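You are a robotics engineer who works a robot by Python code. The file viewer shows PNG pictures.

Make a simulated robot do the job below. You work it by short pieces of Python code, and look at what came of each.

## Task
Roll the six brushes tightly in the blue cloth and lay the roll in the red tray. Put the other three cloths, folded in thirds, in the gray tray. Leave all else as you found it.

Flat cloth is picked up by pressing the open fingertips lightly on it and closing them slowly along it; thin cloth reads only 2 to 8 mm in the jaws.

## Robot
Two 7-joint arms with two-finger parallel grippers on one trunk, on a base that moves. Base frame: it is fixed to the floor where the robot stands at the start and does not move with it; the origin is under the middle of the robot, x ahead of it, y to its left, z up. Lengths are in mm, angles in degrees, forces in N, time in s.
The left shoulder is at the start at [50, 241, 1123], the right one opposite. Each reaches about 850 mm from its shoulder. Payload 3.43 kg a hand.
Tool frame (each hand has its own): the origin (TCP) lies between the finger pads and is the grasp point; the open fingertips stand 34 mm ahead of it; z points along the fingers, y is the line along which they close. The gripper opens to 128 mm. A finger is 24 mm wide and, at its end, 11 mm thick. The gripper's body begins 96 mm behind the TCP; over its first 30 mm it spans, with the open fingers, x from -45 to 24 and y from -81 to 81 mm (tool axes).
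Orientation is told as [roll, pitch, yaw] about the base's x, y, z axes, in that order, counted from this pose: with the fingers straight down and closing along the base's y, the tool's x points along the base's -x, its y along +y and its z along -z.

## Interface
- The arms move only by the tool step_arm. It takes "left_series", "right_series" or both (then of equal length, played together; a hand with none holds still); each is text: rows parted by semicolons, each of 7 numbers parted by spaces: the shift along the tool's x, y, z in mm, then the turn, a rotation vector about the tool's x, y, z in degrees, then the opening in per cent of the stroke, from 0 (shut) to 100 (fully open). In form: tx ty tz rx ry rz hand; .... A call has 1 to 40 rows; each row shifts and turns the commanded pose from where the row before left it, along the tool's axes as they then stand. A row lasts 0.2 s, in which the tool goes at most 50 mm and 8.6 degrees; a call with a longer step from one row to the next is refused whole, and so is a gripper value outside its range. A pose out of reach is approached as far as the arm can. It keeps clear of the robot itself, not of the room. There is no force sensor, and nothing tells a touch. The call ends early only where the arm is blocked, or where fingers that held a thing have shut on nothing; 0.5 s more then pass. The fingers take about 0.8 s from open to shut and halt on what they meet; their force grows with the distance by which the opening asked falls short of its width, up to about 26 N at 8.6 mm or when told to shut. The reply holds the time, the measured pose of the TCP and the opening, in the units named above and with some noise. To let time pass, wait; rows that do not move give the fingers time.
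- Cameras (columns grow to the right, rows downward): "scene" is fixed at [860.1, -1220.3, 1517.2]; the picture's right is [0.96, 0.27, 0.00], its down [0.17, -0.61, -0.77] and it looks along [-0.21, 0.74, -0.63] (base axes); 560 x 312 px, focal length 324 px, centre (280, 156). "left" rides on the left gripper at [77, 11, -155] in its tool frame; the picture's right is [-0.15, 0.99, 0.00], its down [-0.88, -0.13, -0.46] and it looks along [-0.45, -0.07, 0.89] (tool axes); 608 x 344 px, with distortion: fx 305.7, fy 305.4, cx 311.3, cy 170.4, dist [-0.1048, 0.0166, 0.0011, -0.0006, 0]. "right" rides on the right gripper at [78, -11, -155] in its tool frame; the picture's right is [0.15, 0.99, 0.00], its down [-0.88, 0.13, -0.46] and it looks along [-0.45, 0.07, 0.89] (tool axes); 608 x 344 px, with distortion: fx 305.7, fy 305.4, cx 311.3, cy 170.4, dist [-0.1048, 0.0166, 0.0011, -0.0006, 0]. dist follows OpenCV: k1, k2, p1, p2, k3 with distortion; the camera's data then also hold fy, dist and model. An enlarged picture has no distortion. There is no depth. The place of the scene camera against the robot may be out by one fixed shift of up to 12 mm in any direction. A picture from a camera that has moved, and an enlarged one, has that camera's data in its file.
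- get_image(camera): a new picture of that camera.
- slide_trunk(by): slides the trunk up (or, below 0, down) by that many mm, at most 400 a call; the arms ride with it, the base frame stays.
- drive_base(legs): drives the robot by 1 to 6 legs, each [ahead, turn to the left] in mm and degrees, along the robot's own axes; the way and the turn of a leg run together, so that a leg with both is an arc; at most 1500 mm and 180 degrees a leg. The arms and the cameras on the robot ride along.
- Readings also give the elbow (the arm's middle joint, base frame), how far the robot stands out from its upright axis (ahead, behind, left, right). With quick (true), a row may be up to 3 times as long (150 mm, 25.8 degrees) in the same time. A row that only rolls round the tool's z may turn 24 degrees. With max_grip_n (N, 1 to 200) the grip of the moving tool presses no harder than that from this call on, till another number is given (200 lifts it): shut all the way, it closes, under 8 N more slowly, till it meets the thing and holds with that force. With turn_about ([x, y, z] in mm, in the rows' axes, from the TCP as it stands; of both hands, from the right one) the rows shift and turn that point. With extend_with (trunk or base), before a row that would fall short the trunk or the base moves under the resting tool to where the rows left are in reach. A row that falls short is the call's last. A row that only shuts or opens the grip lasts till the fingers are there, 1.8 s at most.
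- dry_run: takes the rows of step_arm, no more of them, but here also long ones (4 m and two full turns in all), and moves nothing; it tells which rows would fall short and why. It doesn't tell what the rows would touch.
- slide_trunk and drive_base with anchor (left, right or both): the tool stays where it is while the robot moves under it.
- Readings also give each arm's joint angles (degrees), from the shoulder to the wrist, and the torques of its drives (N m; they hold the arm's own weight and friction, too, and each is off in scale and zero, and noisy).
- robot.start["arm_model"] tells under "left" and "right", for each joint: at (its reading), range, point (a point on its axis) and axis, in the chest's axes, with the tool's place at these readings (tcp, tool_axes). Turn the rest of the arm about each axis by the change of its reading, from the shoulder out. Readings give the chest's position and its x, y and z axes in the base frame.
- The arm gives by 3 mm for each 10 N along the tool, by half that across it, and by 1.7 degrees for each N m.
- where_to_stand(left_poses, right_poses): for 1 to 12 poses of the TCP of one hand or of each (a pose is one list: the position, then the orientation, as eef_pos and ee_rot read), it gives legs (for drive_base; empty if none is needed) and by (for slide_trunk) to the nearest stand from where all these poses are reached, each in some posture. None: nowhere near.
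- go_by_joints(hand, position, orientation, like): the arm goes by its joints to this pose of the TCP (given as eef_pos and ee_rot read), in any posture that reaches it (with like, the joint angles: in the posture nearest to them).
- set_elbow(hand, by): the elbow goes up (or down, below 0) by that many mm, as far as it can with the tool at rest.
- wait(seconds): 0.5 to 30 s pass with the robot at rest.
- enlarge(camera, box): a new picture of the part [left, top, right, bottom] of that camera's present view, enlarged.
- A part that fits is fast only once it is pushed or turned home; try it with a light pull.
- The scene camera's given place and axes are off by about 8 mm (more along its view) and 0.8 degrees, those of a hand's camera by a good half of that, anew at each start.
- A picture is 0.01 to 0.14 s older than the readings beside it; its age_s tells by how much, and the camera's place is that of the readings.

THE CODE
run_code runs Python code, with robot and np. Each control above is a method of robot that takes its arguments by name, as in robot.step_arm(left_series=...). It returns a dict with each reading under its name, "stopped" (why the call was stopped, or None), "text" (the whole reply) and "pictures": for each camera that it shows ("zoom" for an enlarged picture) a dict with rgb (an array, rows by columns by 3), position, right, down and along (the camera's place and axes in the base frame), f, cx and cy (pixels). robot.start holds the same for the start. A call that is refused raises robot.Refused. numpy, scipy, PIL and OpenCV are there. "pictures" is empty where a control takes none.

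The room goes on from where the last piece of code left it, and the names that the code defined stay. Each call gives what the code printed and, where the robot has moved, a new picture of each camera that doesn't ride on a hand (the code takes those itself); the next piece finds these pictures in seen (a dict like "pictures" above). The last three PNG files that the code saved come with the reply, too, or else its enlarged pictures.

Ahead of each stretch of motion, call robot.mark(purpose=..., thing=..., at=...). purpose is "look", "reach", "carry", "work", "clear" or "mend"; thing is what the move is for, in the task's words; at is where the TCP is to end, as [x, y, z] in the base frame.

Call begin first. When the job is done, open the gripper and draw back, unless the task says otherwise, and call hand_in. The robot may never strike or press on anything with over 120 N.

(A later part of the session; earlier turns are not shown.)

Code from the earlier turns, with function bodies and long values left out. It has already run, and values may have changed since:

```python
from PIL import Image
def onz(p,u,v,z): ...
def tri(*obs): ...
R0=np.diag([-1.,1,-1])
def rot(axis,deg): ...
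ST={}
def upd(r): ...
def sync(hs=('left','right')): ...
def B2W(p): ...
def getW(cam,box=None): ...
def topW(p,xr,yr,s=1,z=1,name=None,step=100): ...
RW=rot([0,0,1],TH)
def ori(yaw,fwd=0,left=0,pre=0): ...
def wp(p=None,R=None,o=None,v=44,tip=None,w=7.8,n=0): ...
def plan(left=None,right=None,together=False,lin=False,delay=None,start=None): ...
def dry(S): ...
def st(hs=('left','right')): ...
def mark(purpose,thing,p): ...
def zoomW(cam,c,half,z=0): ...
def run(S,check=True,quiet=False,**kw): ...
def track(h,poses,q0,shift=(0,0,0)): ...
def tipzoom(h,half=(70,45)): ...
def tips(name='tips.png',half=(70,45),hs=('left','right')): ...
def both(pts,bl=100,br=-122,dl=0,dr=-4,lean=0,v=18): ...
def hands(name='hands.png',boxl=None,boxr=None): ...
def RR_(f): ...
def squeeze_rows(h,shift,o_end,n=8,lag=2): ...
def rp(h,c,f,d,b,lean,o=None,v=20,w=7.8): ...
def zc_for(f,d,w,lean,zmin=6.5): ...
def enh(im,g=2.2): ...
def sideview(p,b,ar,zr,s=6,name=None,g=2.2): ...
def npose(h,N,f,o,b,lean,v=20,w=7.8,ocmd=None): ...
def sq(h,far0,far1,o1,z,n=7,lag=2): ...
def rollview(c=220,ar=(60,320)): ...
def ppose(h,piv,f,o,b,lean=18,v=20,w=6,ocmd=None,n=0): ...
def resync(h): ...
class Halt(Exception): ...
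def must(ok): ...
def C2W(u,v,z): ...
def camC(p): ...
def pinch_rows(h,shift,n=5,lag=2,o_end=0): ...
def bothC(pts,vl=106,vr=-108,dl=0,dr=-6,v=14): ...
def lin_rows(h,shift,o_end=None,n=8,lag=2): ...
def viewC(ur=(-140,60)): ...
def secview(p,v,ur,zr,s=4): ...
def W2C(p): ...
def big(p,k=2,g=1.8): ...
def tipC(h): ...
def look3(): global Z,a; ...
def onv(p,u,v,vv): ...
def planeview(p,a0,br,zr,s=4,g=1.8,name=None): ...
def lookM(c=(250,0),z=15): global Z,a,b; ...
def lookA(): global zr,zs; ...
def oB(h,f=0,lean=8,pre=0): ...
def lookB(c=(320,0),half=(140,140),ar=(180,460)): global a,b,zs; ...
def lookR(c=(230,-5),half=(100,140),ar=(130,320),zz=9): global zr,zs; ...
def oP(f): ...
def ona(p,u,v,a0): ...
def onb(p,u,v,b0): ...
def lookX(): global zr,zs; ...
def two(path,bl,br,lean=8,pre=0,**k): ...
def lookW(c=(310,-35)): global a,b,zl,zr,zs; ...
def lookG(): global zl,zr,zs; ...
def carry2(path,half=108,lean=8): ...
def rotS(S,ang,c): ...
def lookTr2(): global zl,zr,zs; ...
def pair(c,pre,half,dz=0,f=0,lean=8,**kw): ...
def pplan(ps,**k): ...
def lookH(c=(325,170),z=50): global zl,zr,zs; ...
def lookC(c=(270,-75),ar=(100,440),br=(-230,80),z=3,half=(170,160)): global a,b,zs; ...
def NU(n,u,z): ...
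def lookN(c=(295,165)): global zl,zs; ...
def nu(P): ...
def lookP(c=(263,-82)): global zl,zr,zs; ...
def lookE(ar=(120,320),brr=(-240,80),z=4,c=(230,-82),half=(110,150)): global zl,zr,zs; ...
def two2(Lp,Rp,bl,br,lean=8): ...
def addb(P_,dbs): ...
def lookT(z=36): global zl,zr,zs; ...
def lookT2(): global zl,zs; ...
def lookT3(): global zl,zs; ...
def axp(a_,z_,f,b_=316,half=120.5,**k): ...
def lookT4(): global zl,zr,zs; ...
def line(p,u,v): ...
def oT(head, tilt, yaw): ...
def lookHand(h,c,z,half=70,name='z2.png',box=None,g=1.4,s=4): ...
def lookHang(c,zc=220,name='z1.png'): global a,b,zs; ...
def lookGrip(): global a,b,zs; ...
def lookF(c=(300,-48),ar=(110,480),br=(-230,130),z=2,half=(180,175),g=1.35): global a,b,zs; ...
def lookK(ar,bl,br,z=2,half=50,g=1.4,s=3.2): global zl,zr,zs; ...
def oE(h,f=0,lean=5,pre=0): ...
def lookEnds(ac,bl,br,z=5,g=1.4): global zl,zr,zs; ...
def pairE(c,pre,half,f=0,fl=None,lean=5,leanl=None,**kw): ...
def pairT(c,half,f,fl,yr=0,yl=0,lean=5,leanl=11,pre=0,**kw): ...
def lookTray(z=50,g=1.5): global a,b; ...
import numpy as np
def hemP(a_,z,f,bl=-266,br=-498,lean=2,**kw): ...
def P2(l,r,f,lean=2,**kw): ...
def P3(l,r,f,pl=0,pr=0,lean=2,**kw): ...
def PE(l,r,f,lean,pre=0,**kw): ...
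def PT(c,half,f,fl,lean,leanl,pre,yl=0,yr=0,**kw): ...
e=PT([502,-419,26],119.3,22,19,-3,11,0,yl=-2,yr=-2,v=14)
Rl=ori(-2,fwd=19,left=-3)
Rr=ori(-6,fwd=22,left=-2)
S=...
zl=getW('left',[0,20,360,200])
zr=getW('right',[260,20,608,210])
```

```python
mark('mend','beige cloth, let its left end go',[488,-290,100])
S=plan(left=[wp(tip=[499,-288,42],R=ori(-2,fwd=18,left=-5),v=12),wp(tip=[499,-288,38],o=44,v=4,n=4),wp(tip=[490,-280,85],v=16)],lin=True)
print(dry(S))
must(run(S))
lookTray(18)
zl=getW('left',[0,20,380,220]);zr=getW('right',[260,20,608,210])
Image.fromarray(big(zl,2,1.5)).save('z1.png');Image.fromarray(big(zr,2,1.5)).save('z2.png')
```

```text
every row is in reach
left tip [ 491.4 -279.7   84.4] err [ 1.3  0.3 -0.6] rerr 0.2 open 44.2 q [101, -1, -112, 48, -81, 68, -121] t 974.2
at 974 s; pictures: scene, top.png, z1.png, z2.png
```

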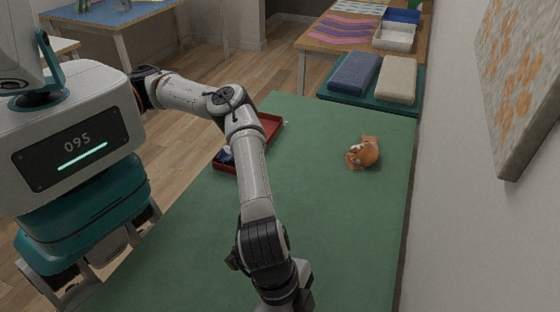

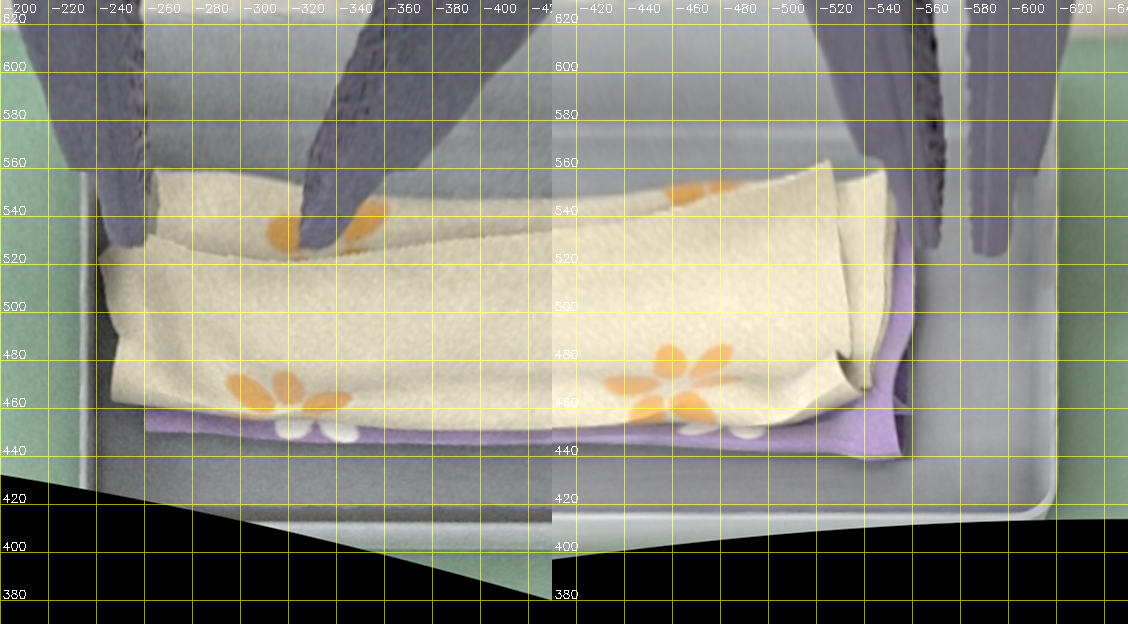

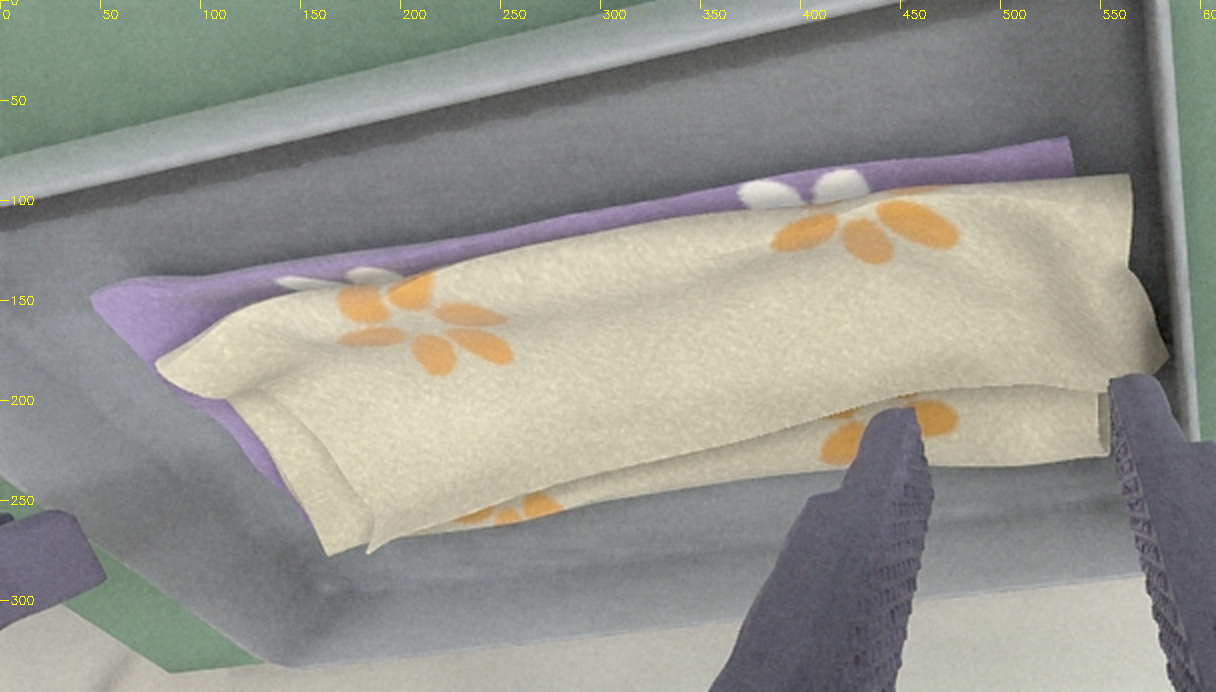

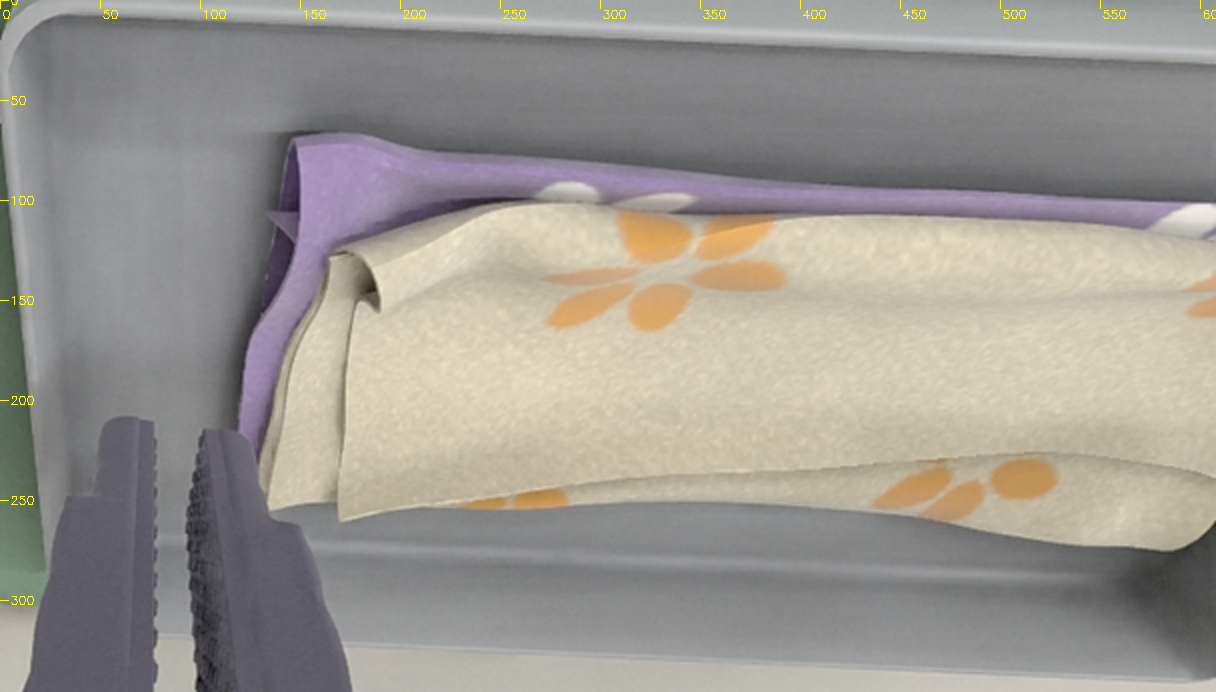

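```python
pts=[('top far R corner',(184,276),(170,260)),('inner far R corner',(164,277),(136,255)),('petal R a',(218,177),(327,154)),('petal R b',(180,150),(325,117)),('flower inner L',(466,209),(512,239)),('purple near R',(46,148),(146,70))]
for nm,ul,ur in pts: print(nm,tri((zl,*ul),(zr,*ur)))
zr2=getW('right',[420,30,608,200]);Image.fromarray(big(zr2,2,1.5)).save('z2.png')
zl2=getW('left',[200,40,400,190]);Image.fromarray(big(zl2,2,1.5)).save('z1.png');print(zl2['position'],zr2['position'])
```

```text
top far R corner (array([ 540.6, -530.1,   38.4]), [0.7, 0.7])
inner far R corner (array([ 541.1, -549.4,   35.5]), [0.4, 0.4])
petal R a (array([ 477. , -461.7,   22.4]), [0.1, 0.1])
petal R b (array([ 456.3, -471.2,   22.6]), [0.7, 0.7])
flower inner L (array([ 538.2, -321. ,   11.9]), [0.2, 0.2])
purple near R (array([ 440.8, -555.7,   17.9]), [0.1, 0.1])
[ 360.40439074 -249.14518039  239.81758998] [ 341.8433578  -579.76341954  224.34358259]
at 974 s; pictures: z2.png, z1.png
```

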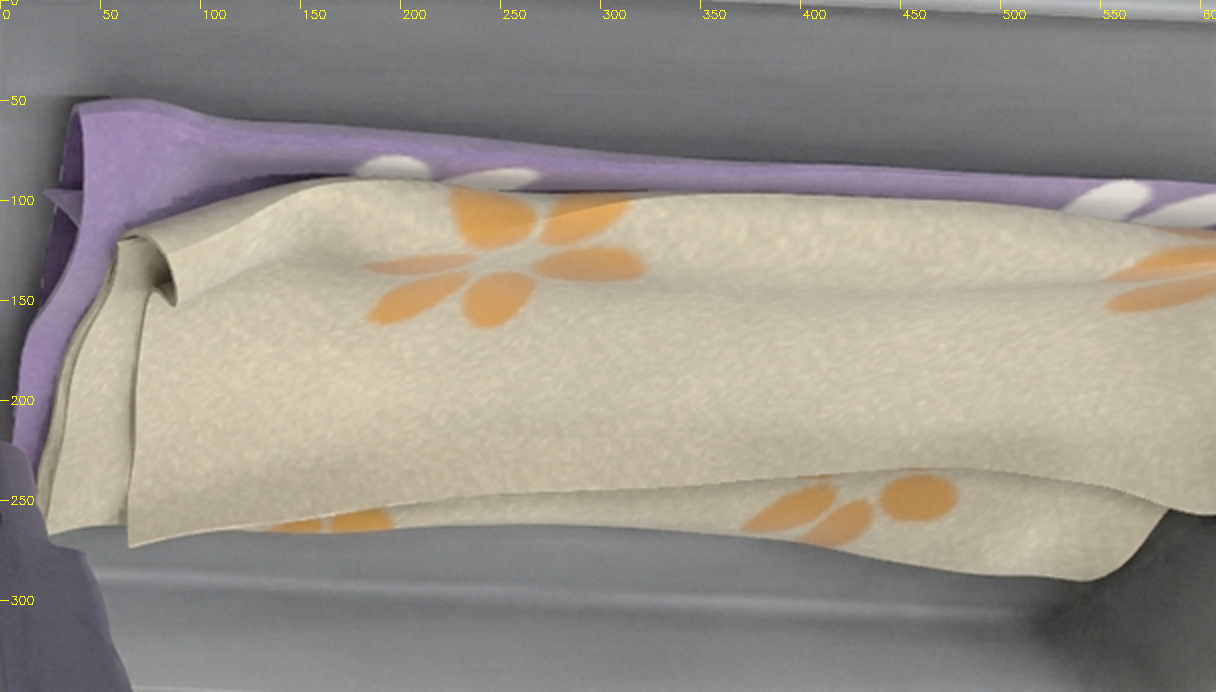

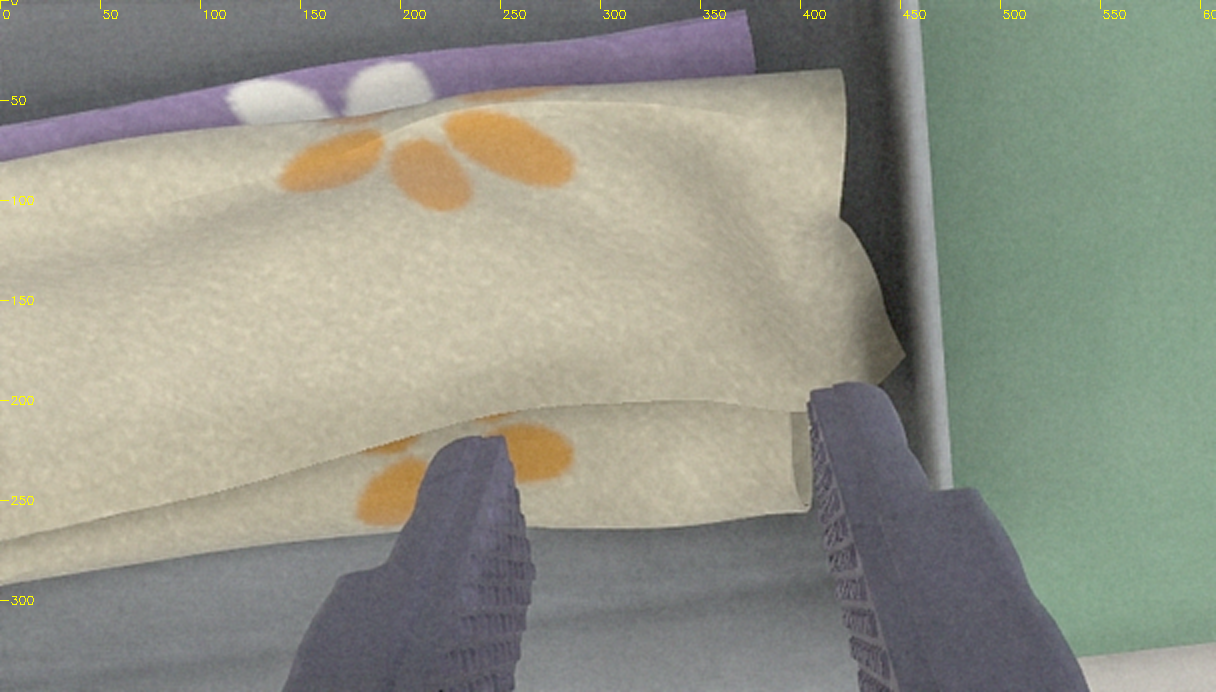

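```python
mark('reach','orange cloth',[470,110,165])
S=plan(left=[wp(tip=[470,-230,125],v=36),wp(tip=[470,110,130],R=oT(11,10,11),o=0)],right=[wp(tip=[440,-520,125],v=30),wp(tip=[257,-330,150],R=ori(-45,fwd=0,left=5),o=30)])
print(dry(S))
must(run(S))
r=upd(robot.drive_base(legs=[[22,13]]));print(r['stopped']);sync();st()
print(B2W(ST['chest position']),np.degrees(np.arctan2(*(RW.T@np.array(ST['chest axes'][0]))[[1,0]])))
zs=zoomW('scene',(478,436),(85,125),15);Image.fromarray(big(zs,2,1.5)).save('z1.png');a,b=hands()
```

```text
every row is in reach
left tip [470.5 110.3 129.7] err [ 0.5  0.4 -0.3] rerr 0.3 open 0.0 q [119, 52, -121, 81, -79, 78, -132] t 976.9
right tip [ 257.  -330.9  149.6] err [-0.1 -0.8 -0.4] rerr 0.3 open 30.2 q [106, 29, -95, 97, -73, 88, -80] t 976.9
None
left tip [419.1 243.  128.6] err [0. 0. 0.] rerr 0.0 open 0.0 q [118, 52, -121, 81, -79, 78, -132] t 978.4
right tip [ 309.4 -234.9  149.8] err [0. 0. 0.] rerr 0.0 open 30.2 q [106, 29, -94, 97, -72, 88, -81] t 978.4
[-139.34173458 -150.04140516  326.3       ] 0.07309562555436609
at 978 s; pictures: scene, z1.png, hands.png
```

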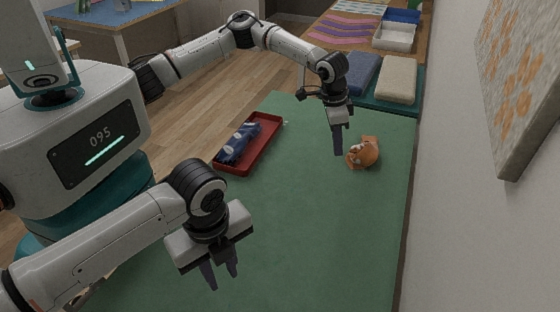

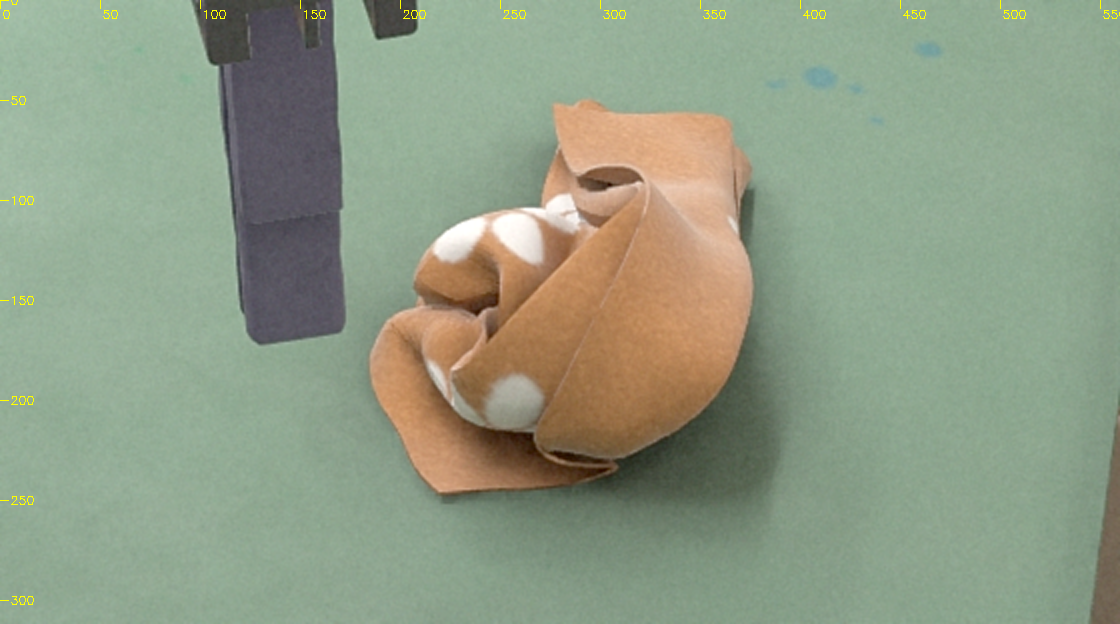

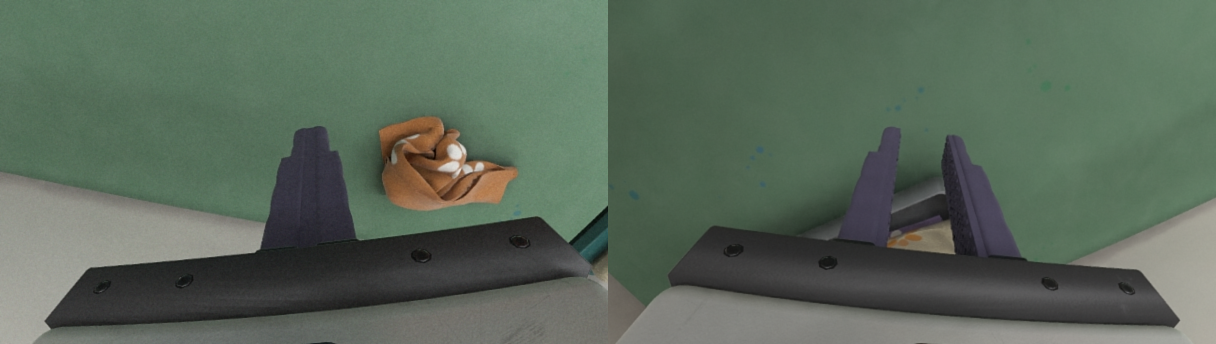

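```python
zl=getW('left',[365,105,530,220]);Image.fromarray(big(zl,2,1.5)).save('z2.png')
Image.fromarray(enh(np.hstack([topW(zl,(400,560),(310,560),3,2,step=20),topW(zs,(400,560),(310,560),3,2,step=20)]),1.3)).save('top.png')
```

```text
at 978 s; pictures: z2.png, top.png
```

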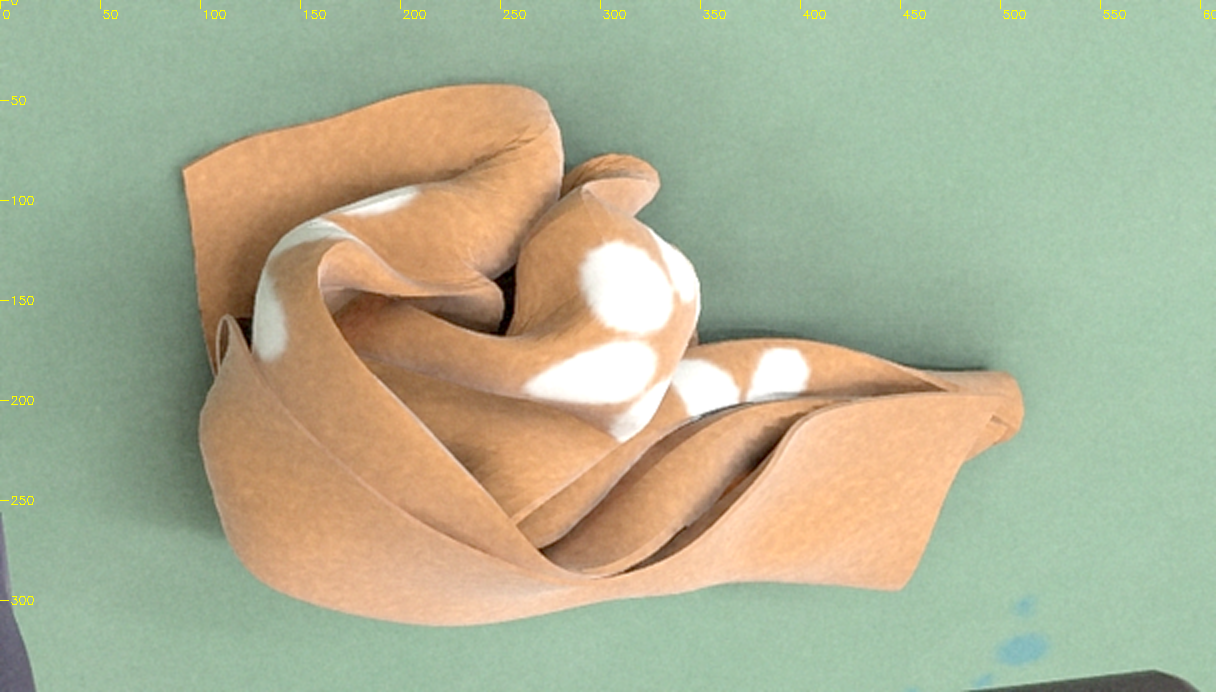

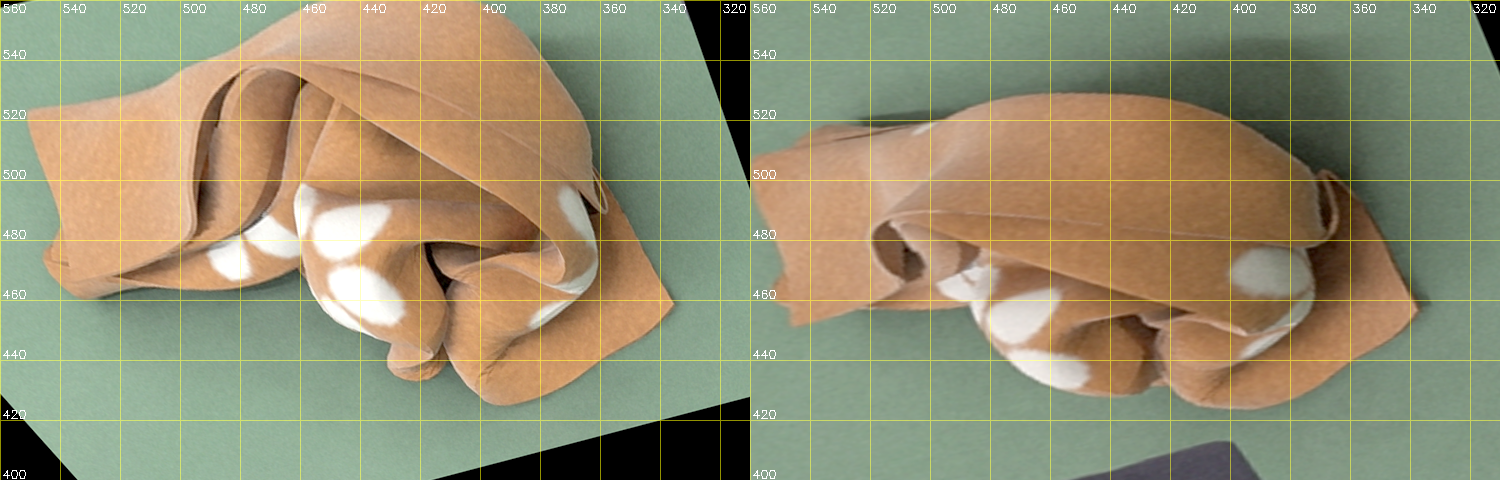

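```python
mark('reach','orange cloth, its free corner',[452,335,80])
Rc=ori(-10,fwd=6,left=0)
S=plan(left=[wp(tip=[450,318,55],R=Rc,v=30)]);print(dry(S))
must(run(S))
zl=getW('left',[290,70,480,210]);Image.fromarray(big(zl,2,1.5)).save('z2.png')
zs=zoomW('scene',(465,365),(50,45),15);Image.fromarray(big(zs,2,1.6)).save('z1.png')
Image.fromarray(enh(topW(zl,(410,530),(310,440),6,2,step=10),1.3)).save('top.png');print(zl['position'])
```

```text
left hand would fall short: row 5, 6 (row 5: joint 7 at its end (1 is at the shoulder); short by 15.0 mm and 5.0 degrees; another posture of the arm reaches the last pose; with extend_with the robot looks for a place from which the rows are in reach)
NOT RUN: left hand would fall short: row 5, 6 (row 5: joint 7 at its end (1 is at the shoulder); short by 15.0 mm and 5.0 degrees; another posture of the arm reaches the last pose; with extend_with the robot looks for a place from which the rows are in reach)
Traceback (most recent call last):
  File "code387", line 4, in <module>
    must(run(S))
    ~~~~^^^^^^^^
  File "code58", line 4, in must
    if not ok: raise Halt('stopped')
               ^^^^^^^^^^^^^^^^^^^^^
Halt: stopped
at 978 s; pictures: scene
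```

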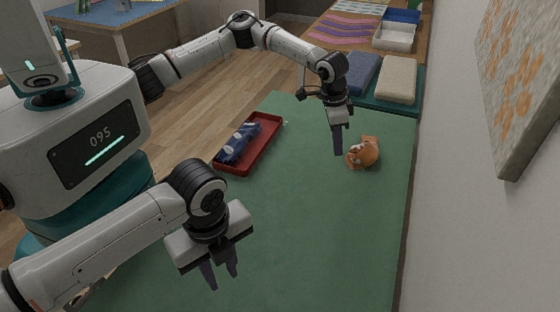

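```python
def oP(yaw,low=1.0,side=0):
    # closing along (-sin yaw, cos yaw); 'low' lowers the finger on the minus side of e1
    y=yaw%180; e1=np.array([-np.sin(np.radians(y)),np.cos(np.radians(y)),0]);e2=np.array([np.cos(np.radians(y)),np.sin(np.radians(y)),0])
    return rot(e2,low)@rot(e1,side)@rot([0,0,1],yaw)@R0
Rc=oP(212,1.0);print(Rc.round(3))
S=plan(left=[wp(tip=[432,290,105],R=ori(118,fwd=4,left=2),o=30),wp(tip=[448,338,50],R=Rc)]);print(len(S['left']),dry(S))
S2=plan(left=[wp(tip=[432,290,105],R=ori(118,fwd=4,left=2),o=30),wp(tip=[448,338,50],R=Rc),wp(tip=[453,349,2]),wp(tip=[449,356,2])]);print(dry(S2))
```

```text
[[ 0.848  0.53  -0.009]
 [ 0.53  -0.848  0.015]
 [-0.    -0.017 -1.   ]]
26 every row is in reach
every row is in reach
at 978 s; pictures: scene
```

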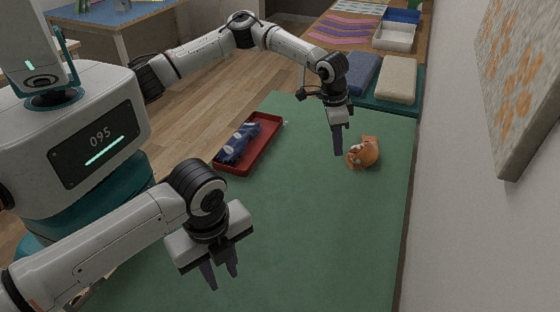

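```python
mark('reach','orange cloth, its free corner',[448,338,84])
must(run(S))
zl=getW('left',[200,0,420,200]);Image.fromarray(big(zl,2,1.5)).save('z2.png')
zs=zoomW('scene',(465,360),(55,50),25);Image.fromarray(big(zs,2,1.6)).save('z1.png')
Image.fromarray(enh(topW(zl,(400,530),(300,440),6,2,step=10),1.3)).save('top.png');print(zl['position'])
```

```text
left tip [447.9 338.   50.2] err [-0.2  0.1  0.2] rerr 0.3 open 30.1 q [100, 40, -122, 36, -66, 82, 25] t 983.9
[518.70046263 367.89328809 240.24387252]
at 984 s; pictures: scene, z2.png, z1.png, top.png
```

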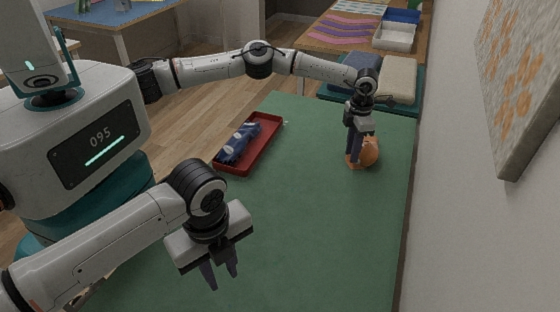

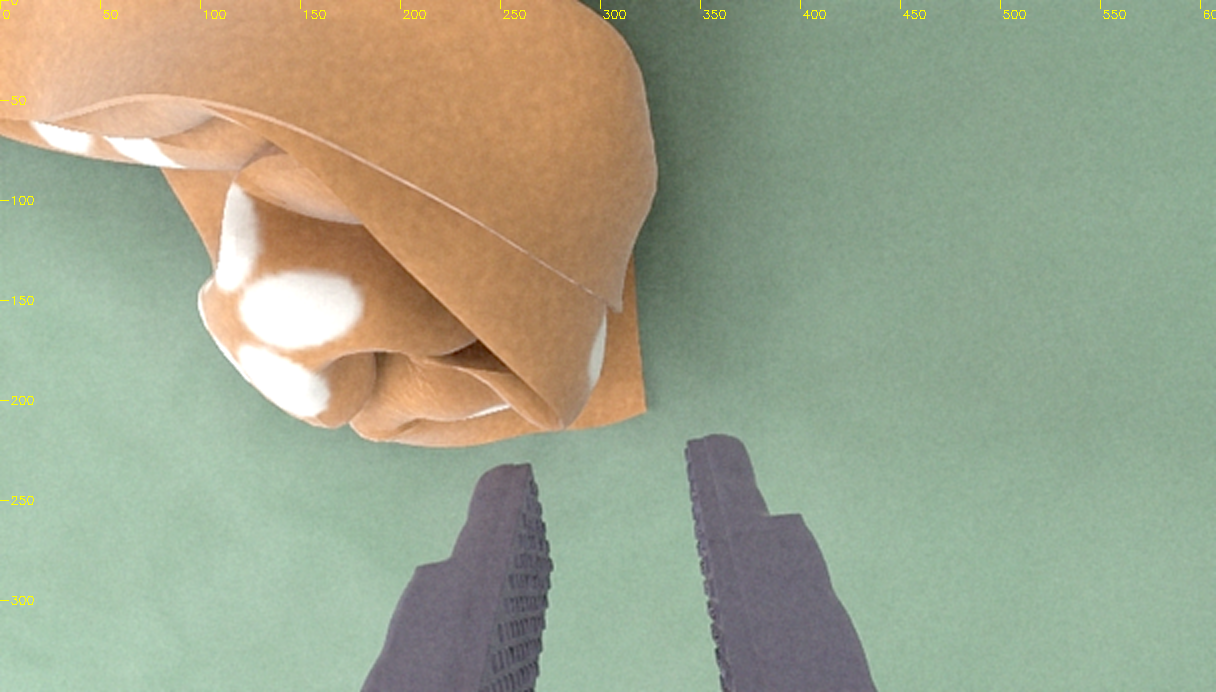

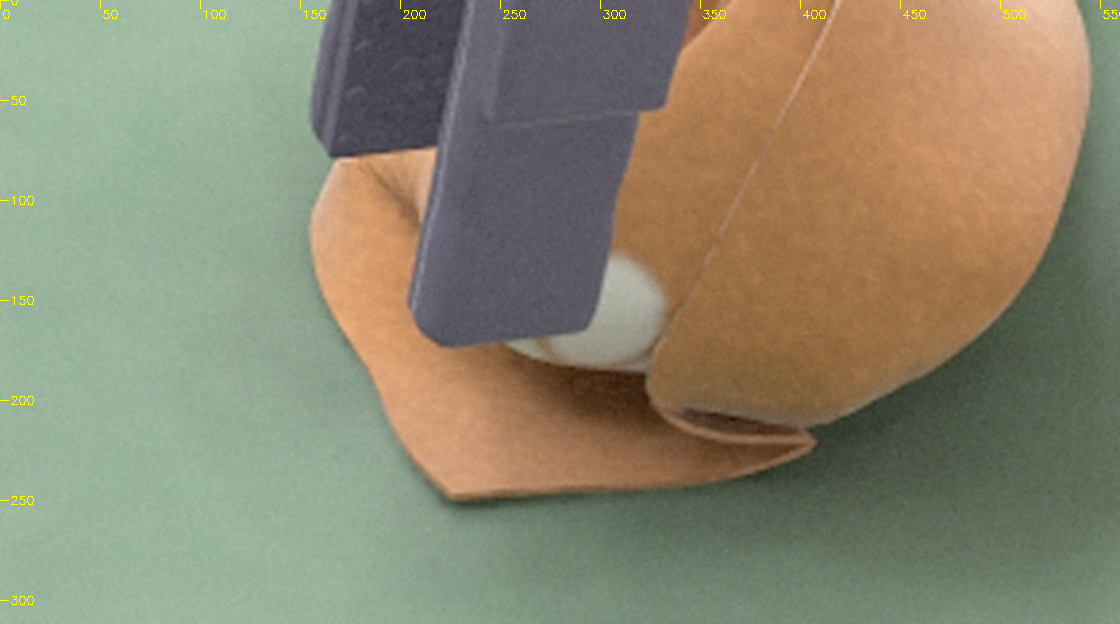

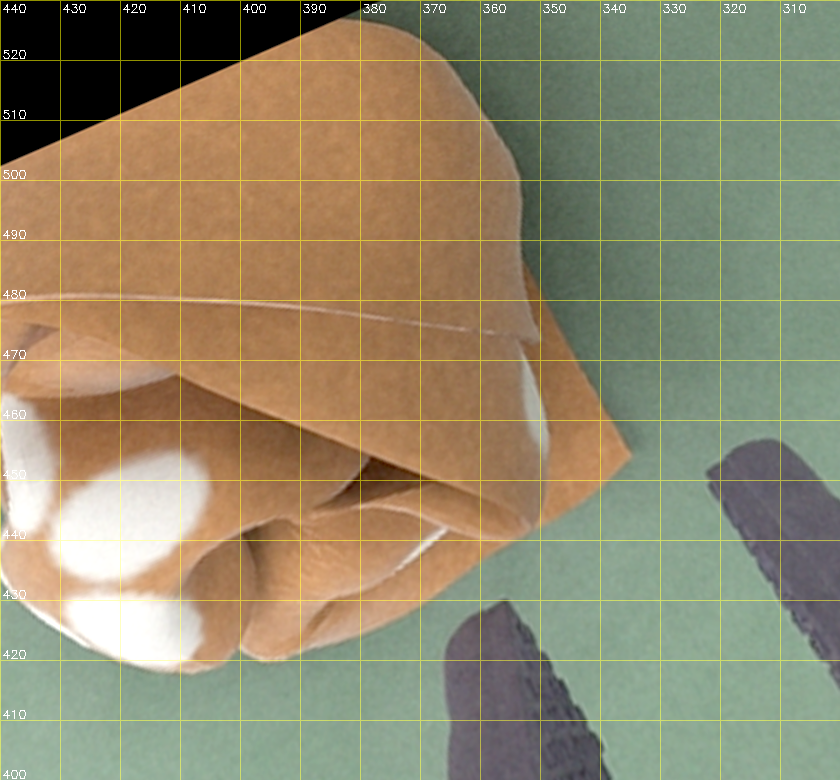

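```python
cO=np.array([456.3,335.7,0]);E1=np.array([-0.5,0.866,0]);E2=np.array([0.866,0.5,0])
def cp(e1,e2,z): return cO+e1*E1+e2*E2+[0,0,z]
Rc=oP(210,2.5)
mark('work','orange cloth, free its corner',cp(22,12,37))
S=plan(left=[wp(tip=cp(-4,10,32),R=Rc,o=0,v=12,n=4),wp(tip=cp(1,12,14),v=8),wp(tip=cp(5,12,2.2),v=5)]);print(dry(S))
must(run(S))
zs=zoomW('scene',(465,360),(55,50),15);Image.fromarray(big(zs,2,1.6)).save('z1.png')
zl=getW('left',[220,20,420,200]);Image.fromarray(big(zl,2,1.5)).save('z2.png')
```

```text
every row is in reach
left tip [463.3 345.3   5.5] err [-1.  -1.   3.3] rerr 0.4 open 0.0 q [87, 28, -113, 10, -69, 84, 12] t 988.4
at 988 s; pictures: scene, z1.png, z2.png
```

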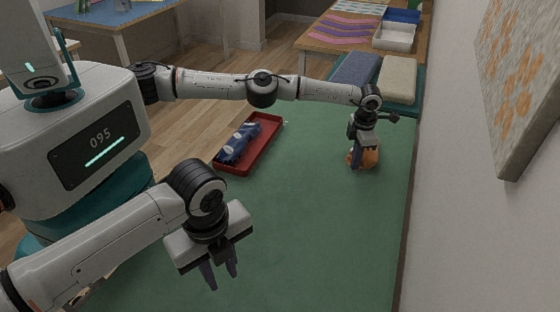

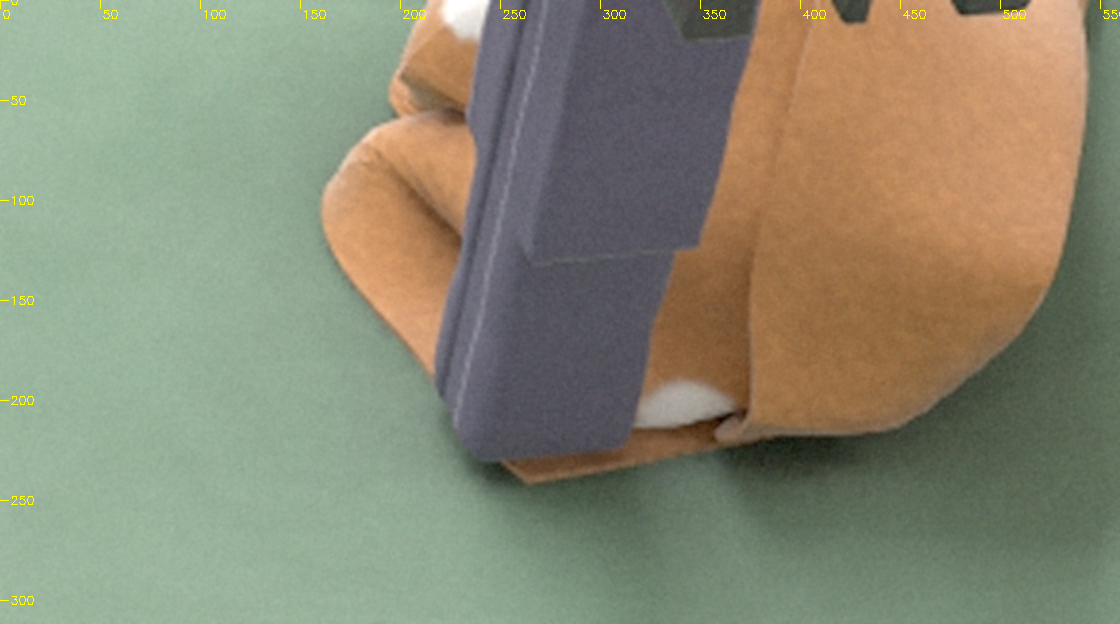

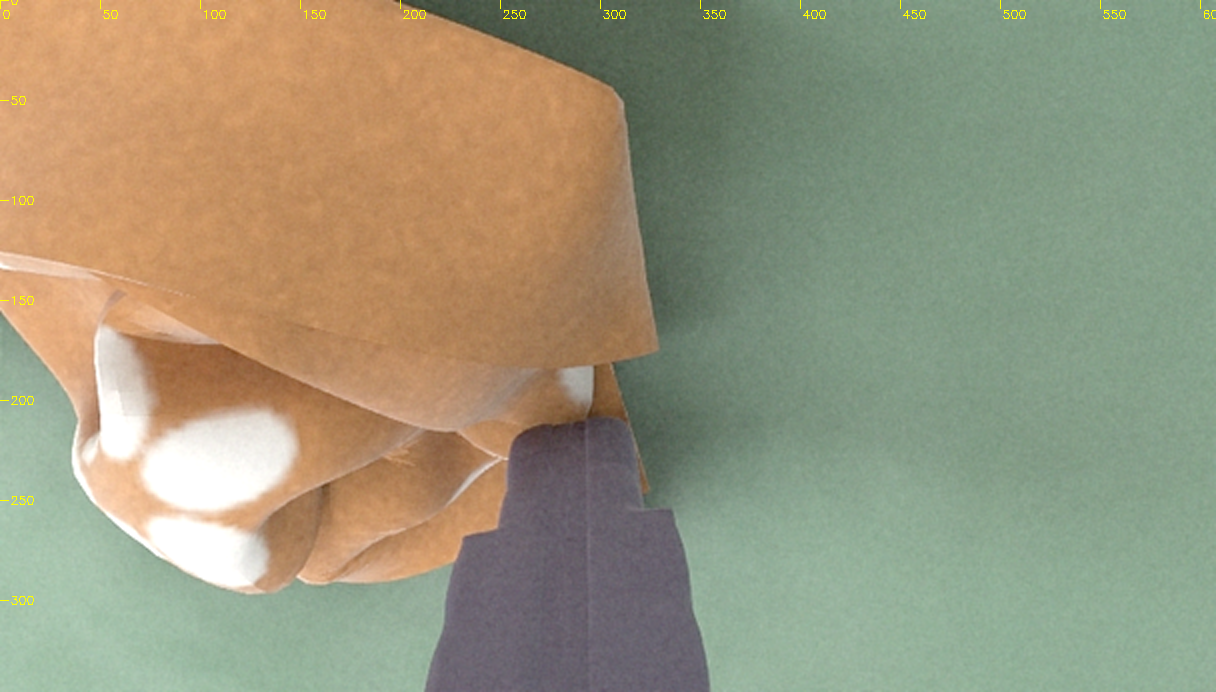

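```python
mark('carry','orange cloth, slide it to the middle of the table',[350,-110,38])
S=plan(left=[wp(tip=[458,325,3.6],v=10),wp(tip=[352,-110,3.6],R=oP(205,2.5),v=36)],lin=True);print(dry(S))
must(run(S))
zs=zoomW('scene',(370,-20),(110,140),15);Image.fromarray(big(zs,2,1.6)).save('z1.png');a,b=hands()
```

```text
every row is in reach
left tip [ 352.4 -109.4    5.4] err [0.3 0.5 1.8] rerr 0.2 open 0.0 q [99, 10, -113, 79, -77, 74, 90] t 992.1
at 992 s; pictures: scene, z1.png, hands.png
```

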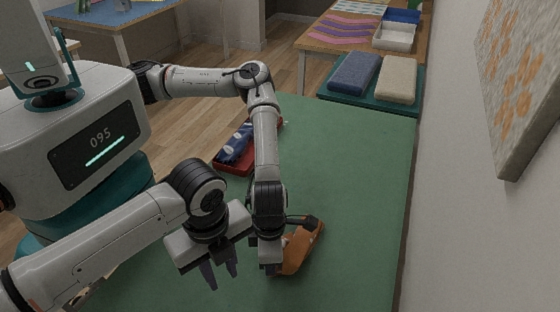

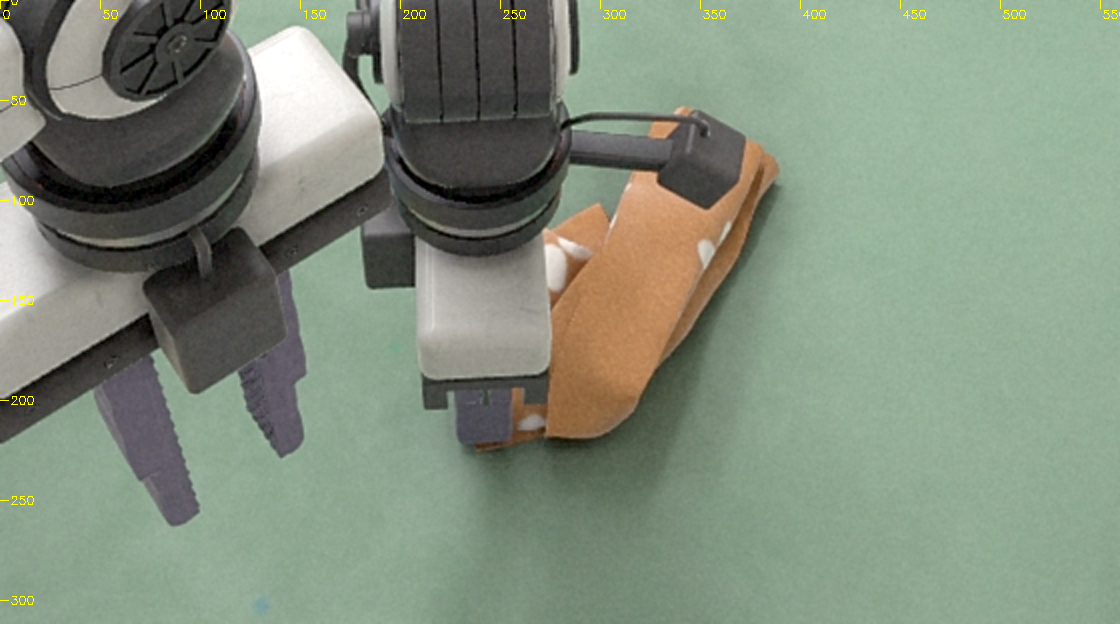

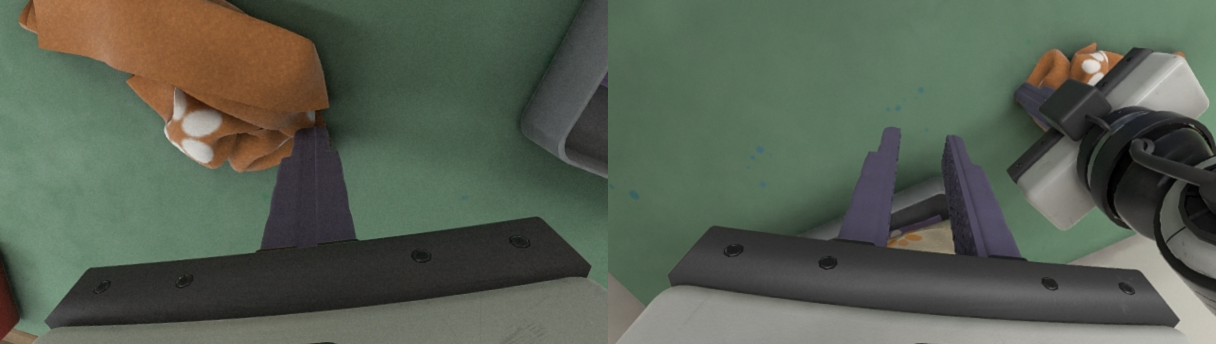

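```python
mark('reach','orange cloth, its second corner',[370,95,125])
S=plan(left=[wp(tip=[351,-108,45],v=20),wp(tip=[358,-20,100],R=ori(160,left=-2),o=15),wp(tip=[368,95,92],R=oB('left',f=0,lean=4,pre=10),o=32)]);print(dry(S))
must(run(S))
zs=zoomW('scene',(375,-5),(100,135),15);Image.fromarray(big(zs,2,1.6)).save('z1.png');a,b=hands()
zl=getW('left',[150,0,470,215]);Image.fromarray(big(zl,2,1.5)).save('z2.png')
```

```text
every row is in reach
left tip [368.   94.4  92. ] err [-0.2 -0.7 -0. ] rerr 0.3 open 32.2 q [104, 47, -103, 91, -78, 84, -37] t 996.6
at 997 s; pictures: scene, z1.png, hands.png, z2.png
```

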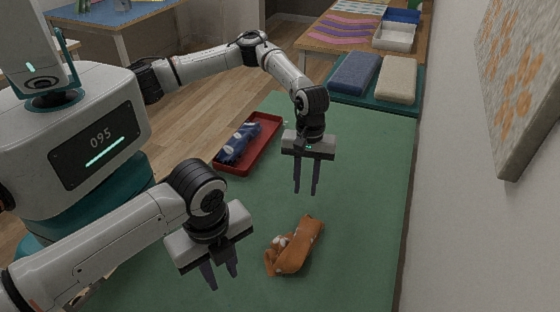

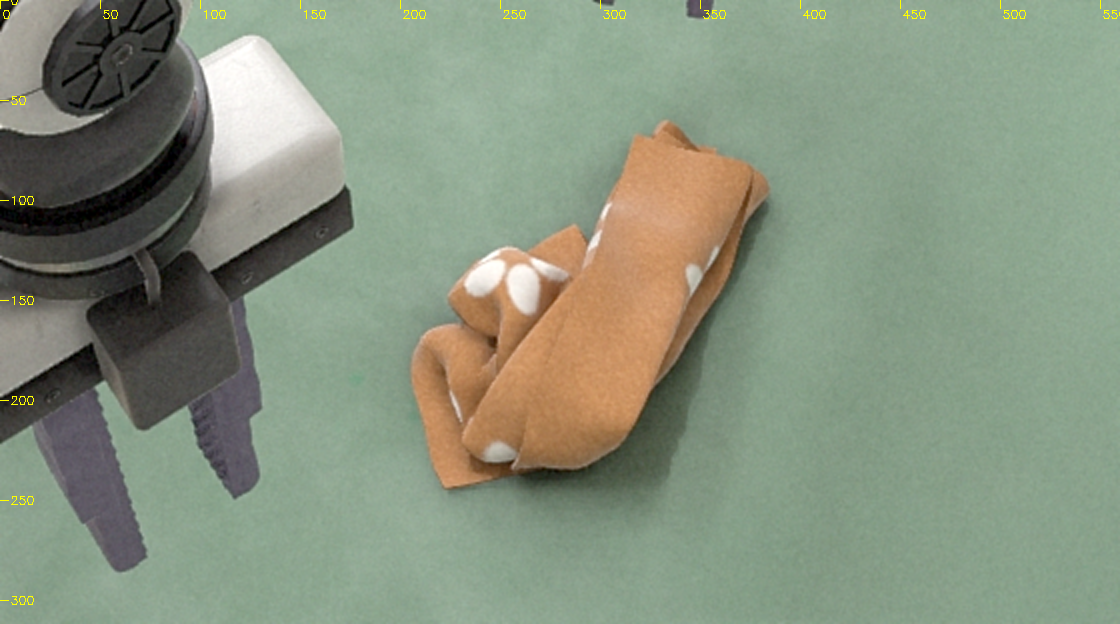

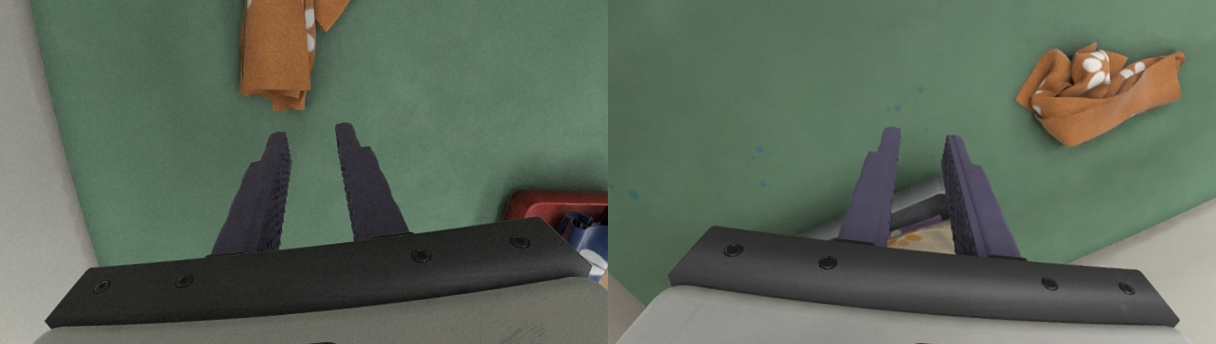

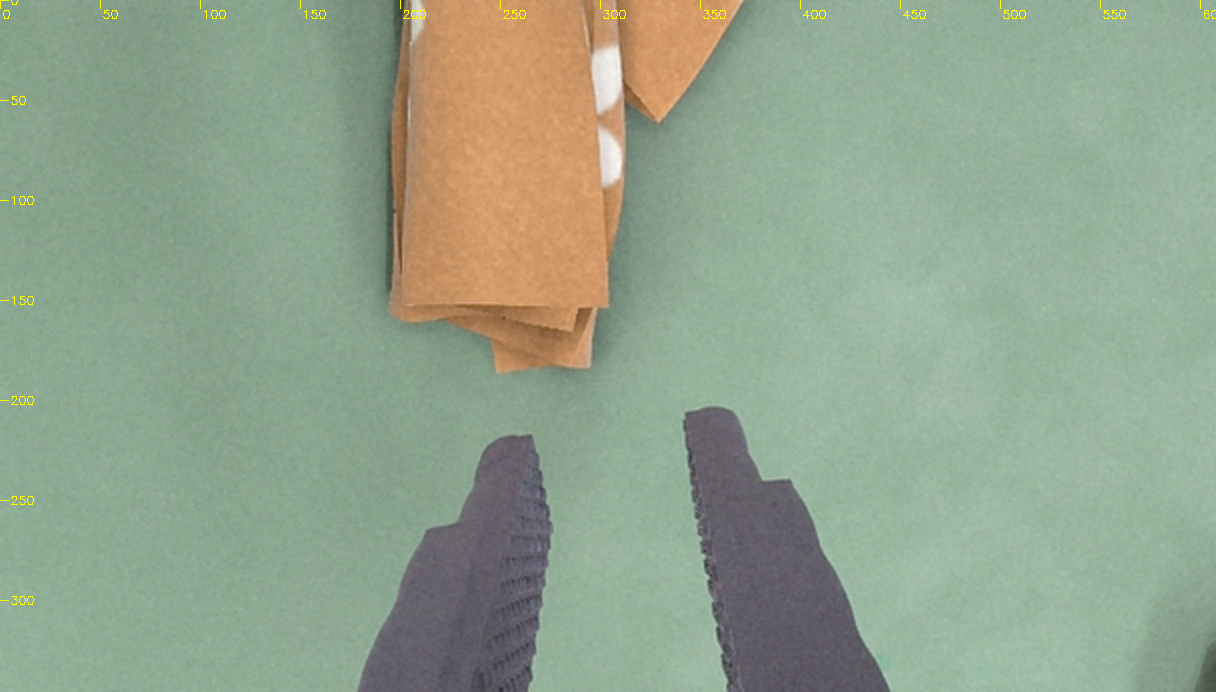

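```python
zr=getW('right',[395,30,590,160]);Image.fromarray(big(zr,2,1.6)).save('z1.png')
print('c2',tri((zl,304,153),(zs,318,68)))
print('far top fold',tri((zl,202,152),(zs,375,83)))
print('c4',tri((zl,329,60),(zs,288,113)))
print('2nd pleat',tri((zl,286,165),(zs,327,69)))
print('3rd',tri((zl,295,183),(zs,333,61)))
print('c',onz(zs,223,244,2))
Image.fromarray(enh(np.hstack([topW(zr,(290,460),(-140,130),2.6,2,step=20),topW(zs,(290,460),(-140,130),2.6,2,step=20)]),1.3)).save('top.png')
```

```text
c2 (array([372.1,  70.1,  19.6]), [0.4, 0.4])
far top fold (array([428.5,  70.5,  23.4]), [0.1, 0.1])
c4 (array([360. ,  21.5,   3.8]), [0.5, 0.5])
2nd pleat (array([380.9,  77.3,  14.2]), [1.3, 1.3])
3rd (array([379.2,  89.7,  11.3]), [2.5, 2.5])
c [ 355.64229676 -121.29524697    2.        ]
at 997 s; pictures: z1.png, top.png
```

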